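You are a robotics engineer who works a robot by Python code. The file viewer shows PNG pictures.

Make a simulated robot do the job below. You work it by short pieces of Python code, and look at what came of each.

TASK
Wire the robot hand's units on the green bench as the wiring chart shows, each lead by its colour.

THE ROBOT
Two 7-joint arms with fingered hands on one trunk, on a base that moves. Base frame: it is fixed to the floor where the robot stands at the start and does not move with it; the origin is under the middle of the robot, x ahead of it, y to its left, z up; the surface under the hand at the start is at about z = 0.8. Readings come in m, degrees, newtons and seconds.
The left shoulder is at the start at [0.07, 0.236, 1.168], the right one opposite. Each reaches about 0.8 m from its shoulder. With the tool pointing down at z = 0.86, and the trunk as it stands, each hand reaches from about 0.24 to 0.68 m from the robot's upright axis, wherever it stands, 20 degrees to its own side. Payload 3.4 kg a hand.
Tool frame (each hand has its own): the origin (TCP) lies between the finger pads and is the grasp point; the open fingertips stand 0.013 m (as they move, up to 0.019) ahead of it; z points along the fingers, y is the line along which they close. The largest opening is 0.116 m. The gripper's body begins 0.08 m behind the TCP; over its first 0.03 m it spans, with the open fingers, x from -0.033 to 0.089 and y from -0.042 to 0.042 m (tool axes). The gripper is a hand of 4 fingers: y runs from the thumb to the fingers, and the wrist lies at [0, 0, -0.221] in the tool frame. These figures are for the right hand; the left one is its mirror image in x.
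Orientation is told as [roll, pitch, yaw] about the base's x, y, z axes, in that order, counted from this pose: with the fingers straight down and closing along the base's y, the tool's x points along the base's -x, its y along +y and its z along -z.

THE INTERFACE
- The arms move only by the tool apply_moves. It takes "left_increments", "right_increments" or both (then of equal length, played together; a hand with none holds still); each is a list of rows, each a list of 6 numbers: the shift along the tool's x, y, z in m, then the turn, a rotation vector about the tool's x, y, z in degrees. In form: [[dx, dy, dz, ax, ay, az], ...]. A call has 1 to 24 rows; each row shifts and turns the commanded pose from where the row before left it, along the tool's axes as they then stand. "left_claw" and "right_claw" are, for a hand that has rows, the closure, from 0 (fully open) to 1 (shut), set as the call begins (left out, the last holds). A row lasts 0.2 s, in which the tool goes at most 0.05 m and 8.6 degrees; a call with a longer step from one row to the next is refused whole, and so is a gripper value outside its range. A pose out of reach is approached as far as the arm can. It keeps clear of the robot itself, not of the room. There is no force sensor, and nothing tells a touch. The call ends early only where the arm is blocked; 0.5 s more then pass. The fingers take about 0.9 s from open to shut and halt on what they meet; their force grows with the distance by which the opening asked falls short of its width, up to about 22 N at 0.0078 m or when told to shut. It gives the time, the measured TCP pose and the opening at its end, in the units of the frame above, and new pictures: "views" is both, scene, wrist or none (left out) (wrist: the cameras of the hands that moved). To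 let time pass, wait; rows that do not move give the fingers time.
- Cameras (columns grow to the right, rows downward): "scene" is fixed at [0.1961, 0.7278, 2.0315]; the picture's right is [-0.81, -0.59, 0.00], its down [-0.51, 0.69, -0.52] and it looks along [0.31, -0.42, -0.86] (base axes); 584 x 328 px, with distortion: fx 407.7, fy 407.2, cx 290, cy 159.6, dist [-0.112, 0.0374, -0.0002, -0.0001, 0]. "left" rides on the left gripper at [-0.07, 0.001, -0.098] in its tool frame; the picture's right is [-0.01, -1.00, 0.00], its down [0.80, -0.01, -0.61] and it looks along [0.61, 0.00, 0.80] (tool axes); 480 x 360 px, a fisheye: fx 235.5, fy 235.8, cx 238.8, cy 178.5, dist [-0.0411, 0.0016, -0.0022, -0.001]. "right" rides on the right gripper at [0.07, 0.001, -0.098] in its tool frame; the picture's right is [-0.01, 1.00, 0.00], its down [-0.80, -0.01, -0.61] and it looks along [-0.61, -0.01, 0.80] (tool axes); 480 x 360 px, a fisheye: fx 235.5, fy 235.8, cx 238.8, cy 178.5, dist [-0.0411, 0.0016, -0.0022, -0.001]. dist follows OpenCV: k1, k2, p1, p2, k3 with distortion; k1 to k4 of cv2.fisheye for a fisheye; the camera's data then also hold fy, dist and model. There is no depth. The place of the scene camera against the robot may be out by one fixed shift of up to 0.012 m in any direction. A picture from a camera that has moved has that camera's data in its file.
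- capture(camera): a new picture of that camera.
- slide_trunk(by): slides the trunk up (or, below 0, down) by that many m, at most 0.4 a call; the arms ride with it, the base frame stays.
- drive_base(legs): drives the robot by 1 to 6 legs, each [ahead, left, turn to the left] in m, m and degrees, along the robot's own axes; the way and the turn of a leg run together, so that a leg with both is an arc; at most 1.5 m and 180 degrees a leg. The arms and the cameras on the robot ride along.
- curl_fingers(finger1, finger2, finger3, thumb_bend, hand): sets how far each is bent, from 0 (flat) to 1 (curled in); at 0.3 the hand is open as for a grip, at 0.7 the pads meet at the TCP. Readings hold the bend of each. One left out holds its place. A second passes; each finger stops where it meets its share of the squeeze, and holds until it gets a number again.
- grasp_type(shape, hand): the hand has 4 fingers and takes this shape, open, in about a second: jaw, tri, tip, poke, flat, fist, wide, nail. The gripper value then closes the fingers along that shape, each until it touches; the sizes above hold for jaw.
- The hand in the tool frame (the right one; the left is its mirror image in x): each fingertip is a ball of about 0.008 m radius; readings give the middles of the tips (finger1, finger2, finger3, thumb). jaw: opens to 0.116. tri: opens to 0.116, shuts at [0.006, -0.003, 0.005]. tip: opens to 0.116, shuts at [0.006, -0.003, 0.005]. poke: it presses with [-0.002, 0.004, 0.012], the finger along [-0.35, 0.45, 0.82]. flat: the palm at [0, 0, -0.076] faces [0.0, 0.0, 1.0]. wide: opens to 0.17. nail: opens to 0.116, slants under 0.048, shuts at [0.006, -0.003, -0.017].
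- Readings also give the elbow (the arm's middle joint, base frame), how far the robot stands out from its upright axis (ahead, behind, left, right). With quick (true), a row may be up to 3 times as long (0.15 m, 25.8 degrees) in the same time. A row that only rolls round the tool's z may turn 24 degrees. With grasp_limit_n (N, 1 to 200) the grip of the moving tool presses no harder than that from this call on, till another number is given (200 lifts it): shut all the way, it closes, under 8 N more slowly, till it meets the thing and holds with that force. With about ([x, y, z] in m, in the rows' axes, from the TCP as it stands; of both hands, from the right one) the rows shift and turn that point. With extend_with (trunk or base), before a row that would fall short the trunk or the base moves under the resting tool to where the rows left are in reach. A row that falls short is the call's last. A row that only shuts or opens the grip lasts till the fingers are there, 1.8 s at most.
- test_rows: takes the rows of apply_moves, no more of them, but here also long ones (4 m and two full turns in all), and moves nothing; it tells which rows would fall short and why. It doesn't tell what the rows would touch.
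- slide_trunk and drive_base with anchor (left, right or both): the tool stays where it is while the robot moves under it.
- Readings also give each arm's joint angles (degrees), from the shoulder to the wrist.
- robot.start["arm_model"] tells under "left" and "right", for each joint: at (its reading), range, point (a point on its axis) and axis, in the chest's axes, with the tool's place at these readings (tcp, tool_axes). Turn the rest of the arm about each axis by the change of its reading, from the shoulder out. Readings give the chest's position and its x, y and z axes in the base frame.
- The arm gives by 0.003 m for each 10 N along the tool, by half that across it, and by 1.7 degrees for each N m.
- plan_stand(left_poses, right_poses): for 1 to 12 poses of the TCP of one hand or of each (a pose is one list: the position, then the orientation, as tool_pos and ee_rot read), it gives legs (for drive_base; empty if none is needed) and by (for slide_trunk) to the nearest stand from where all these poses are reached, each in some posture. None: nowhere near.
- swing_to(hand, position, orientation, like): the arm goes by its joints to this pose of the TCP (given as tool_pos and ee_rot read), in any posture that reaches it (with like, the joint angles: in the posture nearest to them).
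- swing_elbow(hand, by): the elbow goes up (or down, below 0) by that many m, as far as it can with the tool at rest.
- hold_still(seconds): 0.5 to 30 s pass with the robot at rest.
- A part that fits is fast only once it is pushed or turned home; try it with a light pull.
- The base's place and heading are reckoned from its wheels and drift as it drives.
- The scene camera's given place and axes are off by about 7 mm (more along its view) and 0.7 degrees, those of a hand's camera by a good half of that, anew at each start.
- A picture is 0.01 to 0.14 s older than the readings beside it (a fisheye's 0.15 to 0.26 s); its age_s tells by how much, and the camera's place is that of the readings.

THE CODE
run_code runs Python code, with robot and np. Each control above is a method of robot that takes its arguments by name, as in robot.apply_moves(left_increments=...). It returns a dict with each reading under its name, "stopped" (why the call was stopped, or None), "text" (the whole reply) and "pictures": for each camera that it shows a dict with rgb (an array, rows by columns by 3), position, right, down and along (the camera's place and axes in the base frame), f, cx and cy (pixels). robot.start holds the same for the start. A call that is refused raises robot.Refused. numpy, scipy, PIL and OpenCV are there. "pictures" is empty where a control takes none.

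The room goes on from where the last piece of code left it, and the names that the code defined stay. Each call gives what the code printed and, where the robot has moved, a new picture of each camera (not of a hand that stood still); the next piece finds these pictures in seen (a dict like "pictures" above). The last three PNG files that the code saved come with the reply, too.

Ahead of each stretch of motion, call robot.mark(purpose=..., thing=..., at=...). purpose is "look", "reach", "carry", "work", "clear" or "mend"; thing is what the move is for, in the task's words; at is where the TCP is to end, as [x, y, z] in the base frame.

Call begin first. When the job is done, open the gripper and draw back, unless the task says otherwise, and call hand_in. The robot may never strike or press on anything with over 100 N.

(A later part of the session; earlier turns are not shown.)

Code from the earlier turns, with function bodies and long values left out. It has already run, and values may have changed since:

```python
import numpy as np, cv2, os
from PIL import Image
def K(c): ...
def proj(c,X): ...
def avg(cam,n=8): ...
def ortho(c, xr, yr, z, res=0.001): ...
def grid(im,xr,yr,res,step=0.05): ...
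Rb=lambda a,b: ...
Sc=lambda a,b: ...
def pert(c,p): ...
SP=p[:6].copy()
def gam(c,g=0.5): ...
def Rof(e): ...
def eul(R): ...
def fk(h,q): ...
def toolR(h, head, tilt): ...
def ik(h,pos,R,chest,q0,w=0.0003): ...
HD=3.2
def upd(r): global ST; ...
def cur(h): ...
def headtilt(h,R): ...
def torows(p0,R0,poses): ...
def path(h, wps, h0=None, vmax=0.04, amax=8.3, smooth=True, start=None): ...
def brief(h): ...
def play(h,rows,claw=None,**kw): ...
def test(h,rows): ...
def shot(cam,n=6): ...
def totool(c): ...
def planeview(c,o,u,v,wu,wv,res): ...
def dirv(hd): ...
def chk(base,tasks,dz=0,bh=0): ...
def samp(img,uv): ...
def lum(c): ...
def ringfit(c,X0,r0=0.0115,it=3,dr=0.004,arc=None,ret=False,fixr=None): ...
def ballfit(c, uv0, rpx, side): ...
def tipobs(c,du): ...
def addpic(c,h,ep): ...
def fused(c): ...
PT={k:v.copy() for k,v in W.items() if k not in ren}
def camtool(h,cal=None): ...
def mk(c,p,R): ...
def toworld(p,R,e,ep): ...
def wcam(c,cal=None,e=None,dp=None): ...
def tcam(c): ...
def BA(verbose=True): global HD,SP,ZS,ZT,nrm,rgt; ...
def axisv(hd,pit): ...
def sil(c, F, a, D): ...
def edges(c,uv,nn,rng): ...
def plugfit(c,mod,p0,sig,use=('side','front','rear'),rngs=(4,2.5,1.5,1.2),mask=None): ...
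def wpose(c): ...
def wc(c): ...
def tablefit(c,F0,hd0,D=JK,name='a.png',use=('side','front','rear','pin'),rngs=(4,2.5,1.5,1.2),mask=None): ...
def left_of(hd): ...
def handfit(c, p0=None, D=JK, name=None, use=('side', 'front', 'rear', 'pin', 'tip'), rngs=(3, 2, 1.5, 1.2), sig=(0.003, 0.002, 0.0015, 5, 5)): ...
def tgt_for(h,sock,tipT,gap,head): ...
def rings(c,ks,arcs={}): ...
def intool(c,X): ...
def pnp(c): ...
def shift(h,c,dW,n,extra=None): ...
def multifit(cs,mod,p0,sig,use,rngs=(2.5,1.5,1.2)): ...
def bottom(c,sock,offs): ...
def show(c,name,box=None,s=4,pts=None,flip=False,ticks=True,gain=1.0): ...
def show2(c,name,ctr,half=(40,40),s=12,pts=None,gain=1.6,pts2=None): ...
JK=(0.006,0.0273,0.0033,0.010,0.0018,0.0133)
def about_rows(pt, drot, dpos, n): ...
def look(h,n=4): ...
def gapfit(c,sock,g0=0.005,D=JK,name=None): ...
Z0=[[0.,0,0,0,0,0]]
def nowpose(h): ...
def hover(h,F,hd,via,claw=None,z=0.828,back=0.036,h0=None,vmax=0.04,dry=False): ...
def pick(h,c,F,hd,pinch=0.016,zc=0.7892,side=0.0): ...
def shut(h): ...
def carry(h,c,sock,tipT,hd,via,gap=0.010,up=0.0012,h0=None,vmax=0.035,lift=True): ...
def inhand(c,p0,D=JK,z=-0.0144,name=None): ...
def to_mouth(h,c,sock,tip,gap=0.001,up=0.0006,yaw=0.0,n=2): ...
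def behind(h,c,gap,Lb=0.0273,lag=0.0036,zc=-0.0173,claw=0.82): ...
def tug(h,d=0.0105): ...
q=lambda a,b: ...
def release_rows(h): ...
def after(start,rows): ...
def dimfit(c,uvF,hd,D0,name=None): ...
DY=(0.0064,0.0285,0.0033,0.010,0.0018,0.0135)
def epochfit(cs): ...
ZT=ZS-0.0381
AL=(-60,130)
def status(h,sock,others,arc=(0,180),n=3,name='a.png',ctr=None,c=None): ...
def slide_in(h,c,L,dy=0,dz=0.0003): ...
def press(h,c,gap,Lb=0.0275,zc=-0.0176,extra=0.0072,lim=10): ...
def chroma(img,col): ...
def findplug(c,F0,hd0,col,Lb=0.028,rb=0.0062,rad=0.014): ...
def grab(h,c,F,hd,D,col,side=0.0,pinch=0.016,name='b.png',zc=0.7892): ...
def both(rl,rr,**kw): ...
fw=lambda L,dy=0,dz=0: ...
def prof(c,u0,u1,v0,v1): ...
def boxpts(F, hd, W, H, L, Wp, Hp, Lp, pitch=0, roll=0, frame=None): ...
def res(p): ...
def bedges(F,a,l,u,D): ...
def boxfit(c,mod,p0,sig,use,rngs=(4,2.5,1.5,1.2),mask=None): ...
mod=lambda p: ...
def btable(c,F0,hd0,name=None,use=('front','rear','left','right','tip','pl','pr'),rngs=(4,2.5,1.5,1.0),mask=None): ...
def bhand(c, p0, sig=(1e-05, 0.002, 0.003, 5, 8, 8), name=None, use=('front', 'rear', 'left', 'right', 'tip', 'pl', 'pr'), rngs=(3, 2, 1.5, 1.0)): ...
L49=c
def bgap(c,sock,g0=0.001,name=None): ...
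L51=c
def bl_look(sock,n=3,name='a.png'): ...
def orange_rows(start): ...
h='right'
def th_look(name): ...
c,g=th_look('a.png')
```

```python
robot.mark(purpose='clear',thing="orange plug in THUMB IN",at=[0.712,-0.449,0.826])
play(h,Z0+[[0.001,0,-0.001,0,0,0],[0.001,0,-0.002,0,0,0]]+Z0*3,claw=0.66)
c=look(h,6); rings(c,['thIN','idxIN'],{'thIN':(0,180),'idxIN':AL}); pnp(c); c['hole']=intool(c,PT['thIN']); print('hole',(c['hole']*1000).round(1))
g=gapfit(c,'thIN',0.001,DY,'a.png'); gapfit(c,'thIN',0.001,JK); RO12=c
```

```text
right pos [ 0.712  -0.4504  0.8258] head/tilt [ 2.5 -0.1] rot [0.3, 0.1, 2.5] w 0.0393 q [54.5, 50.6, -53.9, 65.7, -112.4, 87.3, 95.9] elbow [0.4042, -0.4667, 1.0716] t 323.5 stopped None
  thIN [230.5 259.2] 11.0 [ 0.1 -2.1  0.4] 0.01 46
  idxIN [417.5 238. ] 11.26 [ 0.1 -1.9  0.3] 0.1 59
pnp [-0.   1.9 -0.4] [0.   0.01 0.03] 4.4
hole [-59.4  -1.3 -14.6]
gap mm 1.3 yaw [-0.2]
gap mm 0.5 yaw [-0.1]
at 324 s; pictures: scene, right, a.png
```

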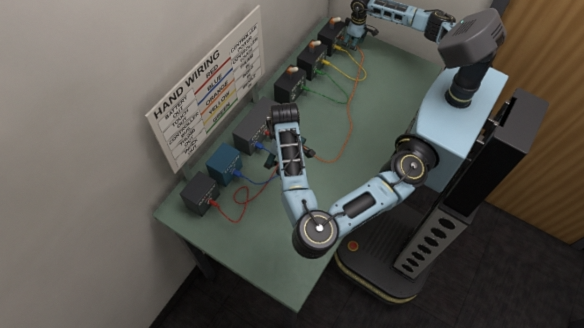

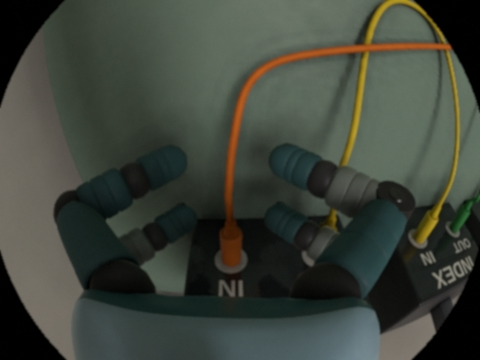

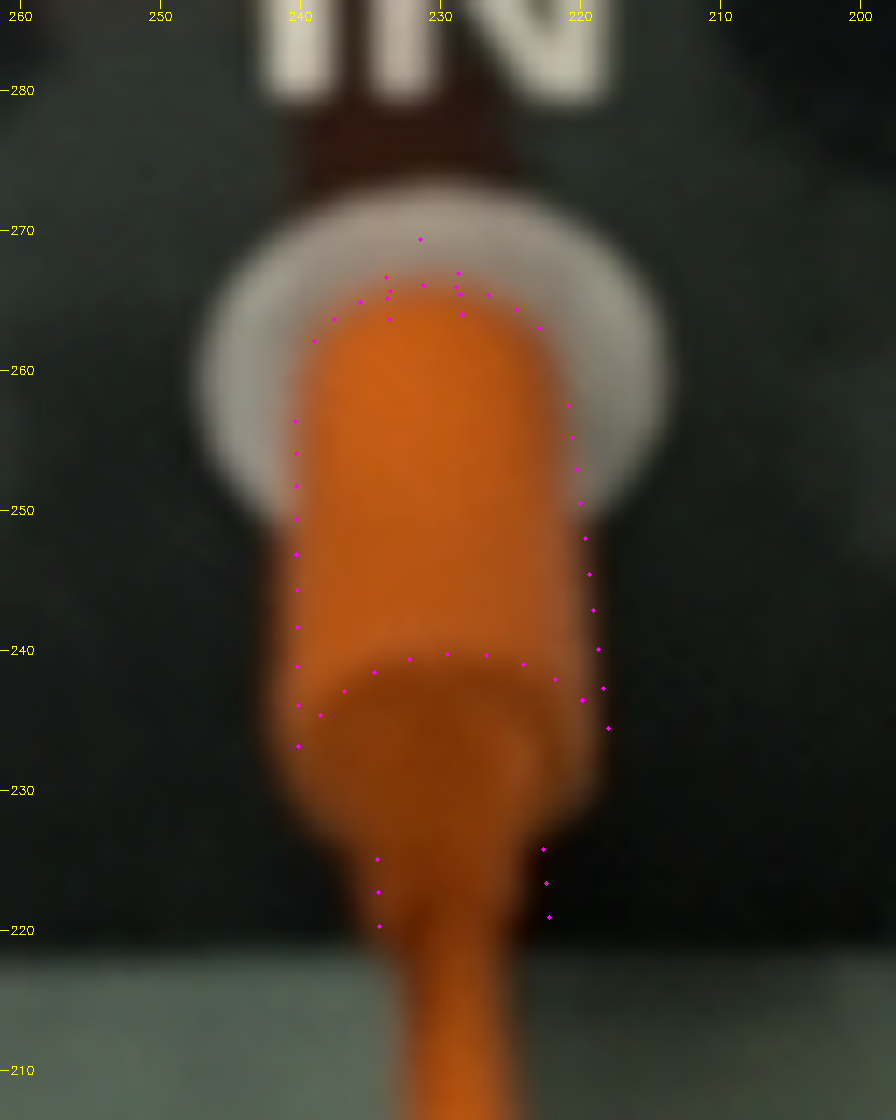

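```python
robot.mark(purpose='clear',thing="the wired units",at=[0.57,-0.30,0.99])
pr=nowpose('right')[0]
rr=[[0.002,0,-0.010,0,0,0]]+path('right',[(pr+[-0.015,0,0.065],HD,0),(np.array([0.64,-0.41,0.955]),HD,0),(np.array([0.57,-0.30,0.98]),HD,0)],start=nowpose('right'),vmax=0.04,h0=3)
t=robot.test_rows(right_increments=rr)['text']; print(len(rr),t[:200]); assert t.startswith('every row')
play('right',rr[:4])
both(Z0*(len(rr)-4+2),rr[4:]+Z0*2,left_claw=0.0,right_claw=0.0)
cl=look('left',6); cr=look('right',6); LF,RF=cl,cr
show(cl,'a.png',box=(0,20,480,300),s=3,flip=True,gain=1.3); show(cr,'b.png',box=(0,20,480,300),s=3,flip=True,gain=1.6)
S=pert(avg('scene',8),SP)
xr,yr=(0.30,0.86),(-0.60,0.56)
Image.fromarray(grid(ortho(S,xr,yr,ZT+0.02,0.0008),xr,yr,0.0008)).save('c.png')
```

```text
9 every row is in reach
right fingertips at the last pose, as now bent (base frame): [[0.547, -0.278, 1.004], [0.585, -0.276, 1.005], [0.587, -0.328, 1.005], [0.55, -0.33, 1.005]]
right pos [ 0.6672 -0.4353  0.9283] head/tilt [2.4 0.1] rot [0.2, -0.1, 2.4] w 0.0393 q [56.6, 62.7, -48.9, 88.4, -105.1, 99.8, 106.4] elbow [0.3722, -0.5041, 1.1053] t 324.9 stopped None
left pos [0.5583 0.2548 1.0014] head/tilt [ 2.8 -0.1] rot [0.4, -0.1, -177.2] w 0.1146 q [104.0, 76.9, -94.6, 123.9, 97.9, -95.4, -39.8] elbow [0.3342, 0.4586, 1.1886] t 326.7 stopped None
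right pos [ 0.5676 -0.3011  0.9913] head/tilt [2.5 0.1] rot [-0.2, -0.1, 2.5] w 0.1153 q [61.2, 65.7, -49.6, 122.9, -92.7, 107.6, 140.0] elbow [0.3662, -0.5136, 1.1226] t 326.7 stopped None
at 327 s; pictures: scene, right, left, a.png, b.png, c.png
```

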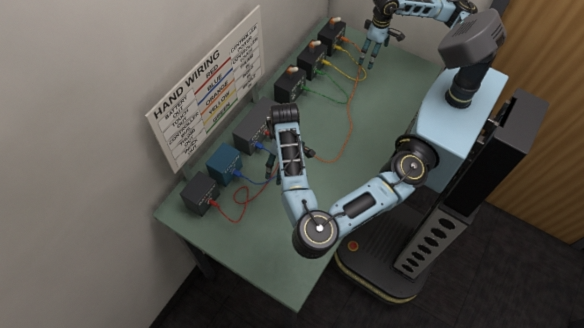

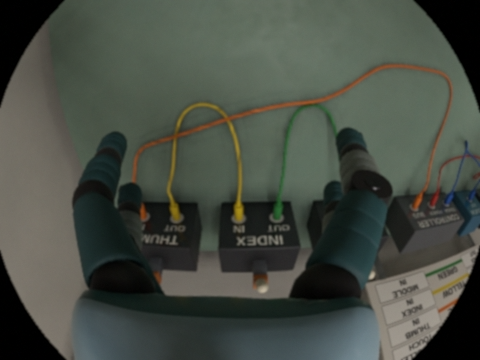

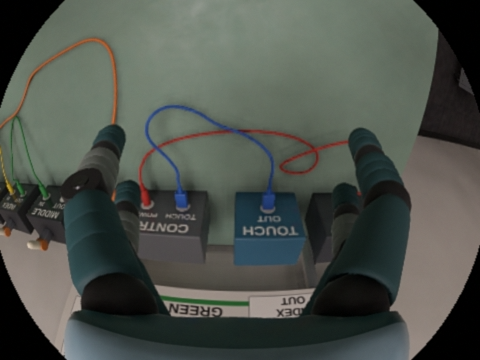

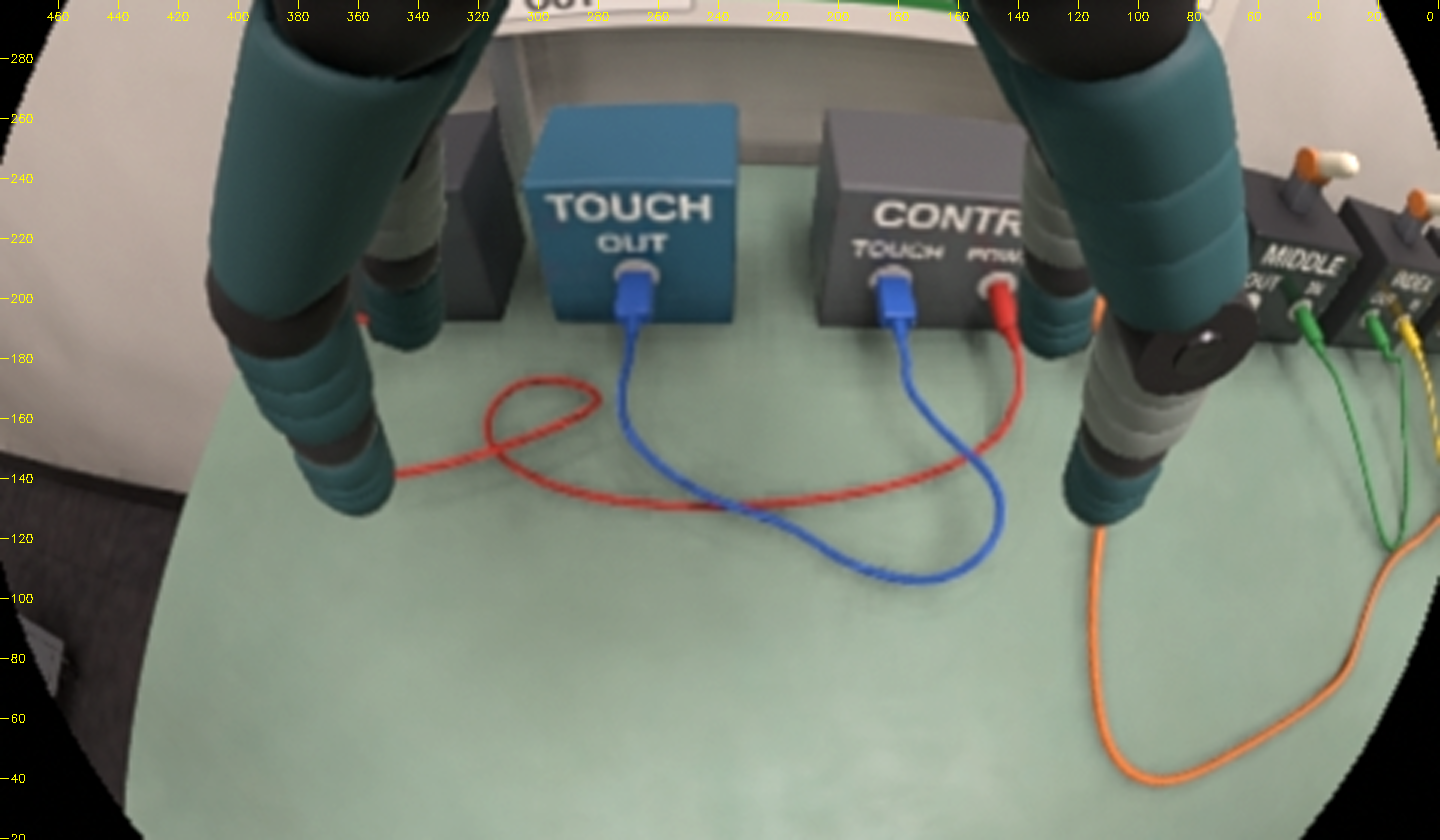

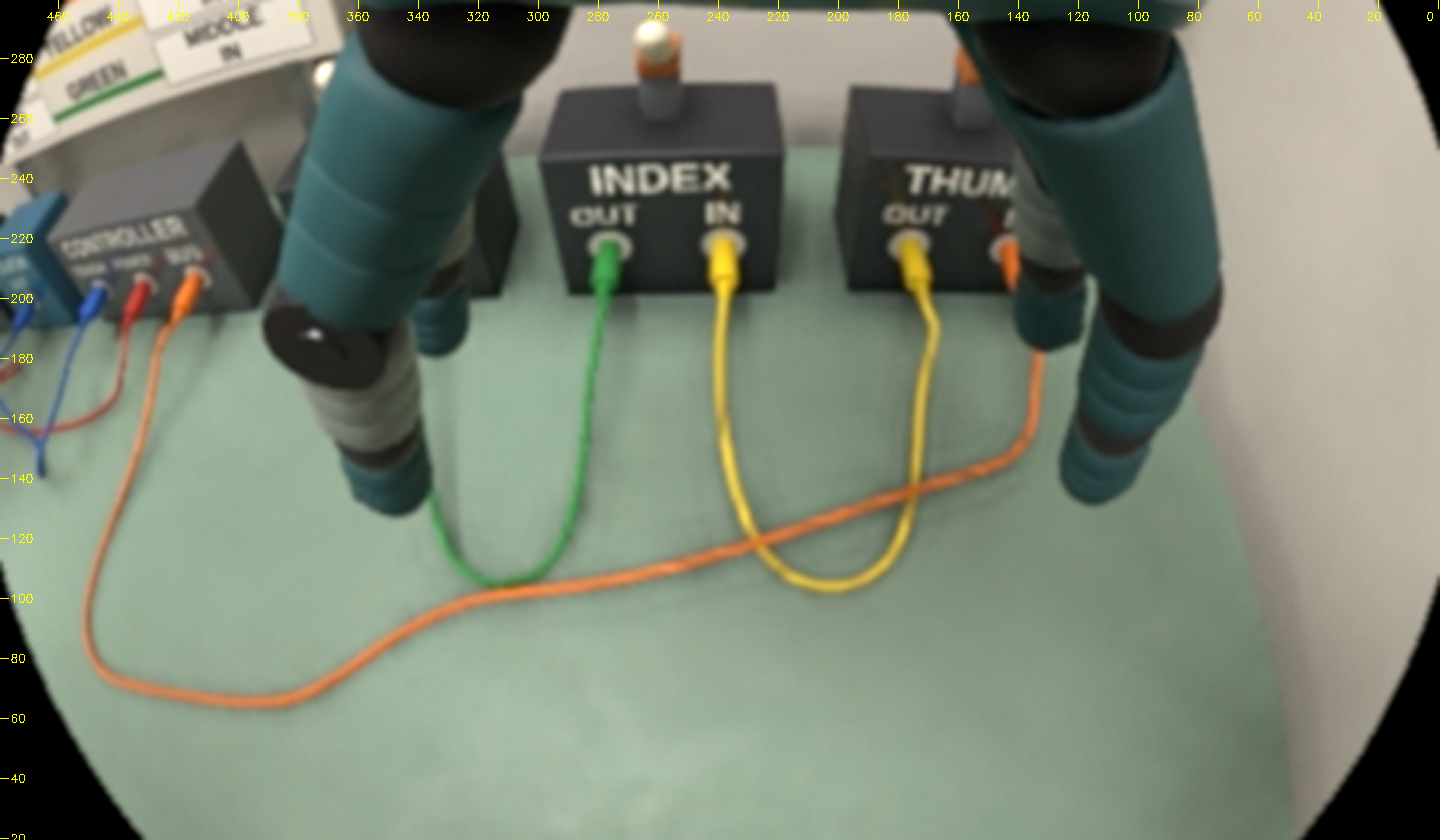

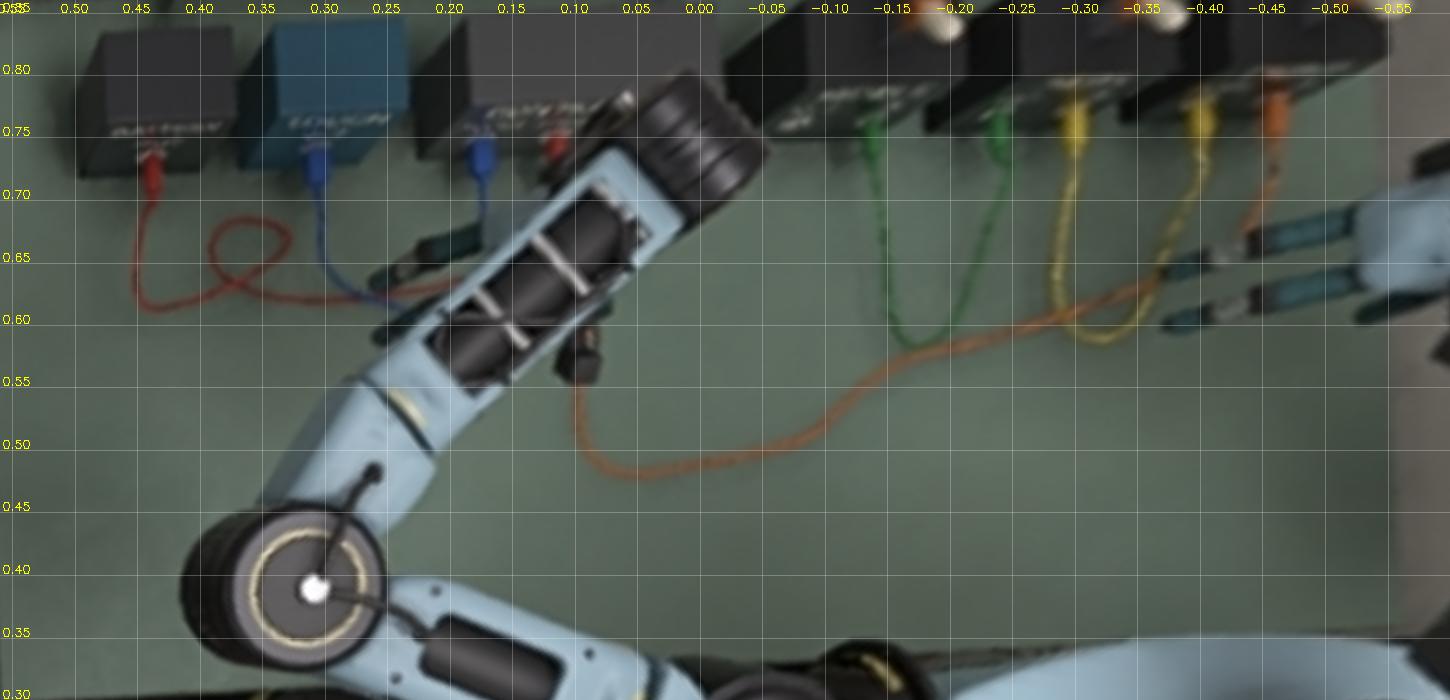

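```python
Sx=avg('scene',12)
src=np.float32([[146,116],[259,5],[262,87],[173,173]]); dst=np.float32([[0,0],[1000,0],[1000,560],[0,560]])
Image.fromarray(cv2.warpPerspective(Sx['rgb'],cv2.getPerspectiveTransform(src,dst),(1000,560),flags=cv2.INTER_CUBIC)).save('a.png')
ims=[]
for k,cc in [('bat',L49),('touch',LF),('cTOUCH',LF),('cPOWER',LF),('bus',RF),('midIN',LF),('idxOUT',RF),('idxIN',RF),('thOUT',RF),('thIN',RO12)]:
    u,v=proj(wc(cc),[PT[k]])[0]; s=7; hw=20 if cc in (LF,RF) and False else 20
    M=np.array([[-1/s,0,u+20],[0,-1/s,v+14]],float)
    im=cv2.warpAffine(cc['rgb'],M,(40*s,44*s),flags=cv2.INTER_CUBIC|cv2.WARP_INVERSE_MAP).astype(float)
    im=np.clip(im*1.7,0,255).astype(np.uint8); cv2.putText(im,k,(4,18),0,.6,(255,255,0),2); ims.append(im)
Image.fromarray(np.vstack([np.hstack(ims[:5]),np.hstack(ims[5:])])).save('b.png')
```

```text
Traceback (most recent call last):
  File "code160", line 7, in <module>
    u,v=proj(wc(cc),[PT[k]])[0]; s=7; hw=20 if cc in (LF,RF) and False else 20
                                               ^^^^^^^^^^^^^
ValueError: The truth value of an array with more than one element is ambiguous. Use a.any() or a.all()
at 327 s; pictures: a.png
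```

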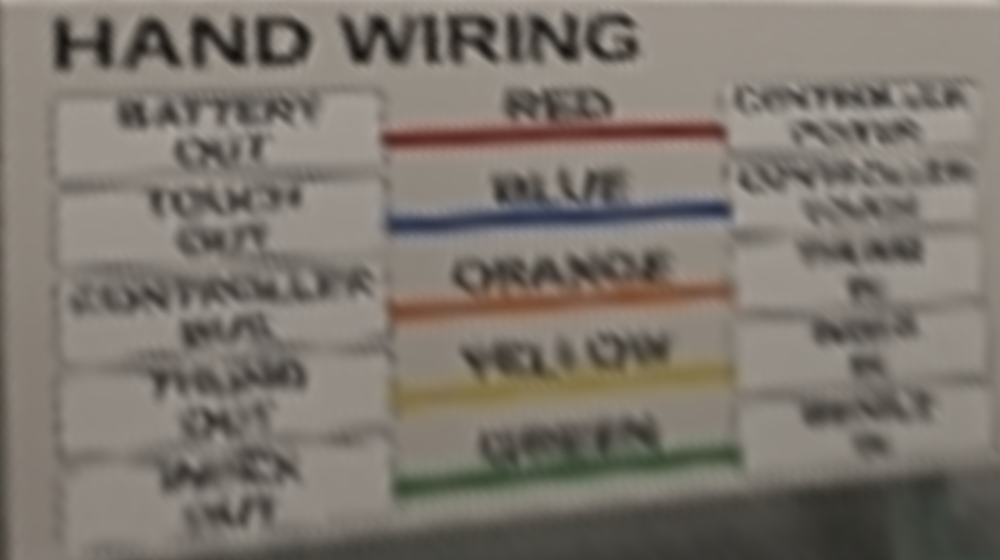

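```python
ims=[]
for k,cc in [('bat',L51),('touch',LF),('cTOUCH',LF),('cPOWER',LF),('bus',RF),('midIN',LF),('idxOUT',RF),('idxIN',RF),('thOUT',RF),('thIN',RO12)]:
    u,v=proj(wc(cc),[PT[k]])[0]; s=7
    M=np.array([[-1/s,0,u+20],[0,-1/s,v+16]],float)
    im=cv2.warpAffine(cc['rgb'],M,(40*s,44*s),flags=cv2.INTER_CUBIC|cv2.WARP_INVERSE_MAP).astype(float)
    im=np.clip(im*1.7,0,255).astype(np.uint8); cv2.putText(im,k,(4,18),0,.6,(255,255,0),2); ims.append(im)
Image.fromarray(np.vstack([np.hstack(ims[:5]),np.hstack(ims[5:])])).save('b.png')
```

```text
at 327 s; pictures: b.png
```

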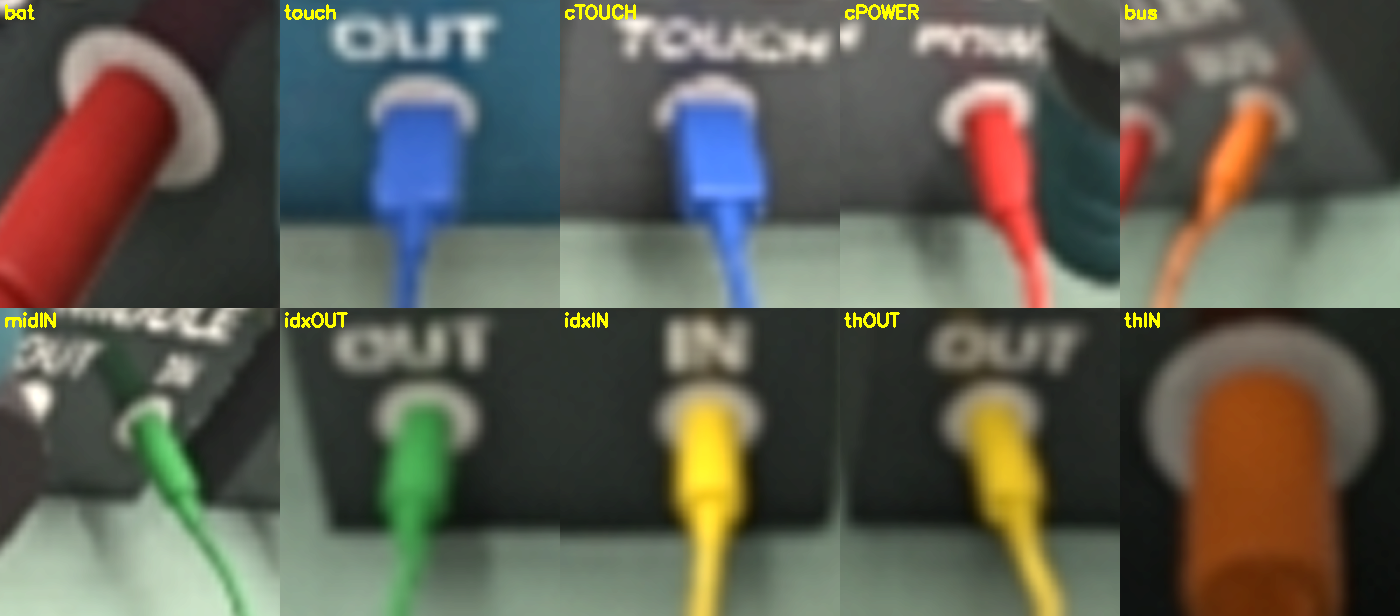

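Request:
hand_in()

```text
Handed in.
```

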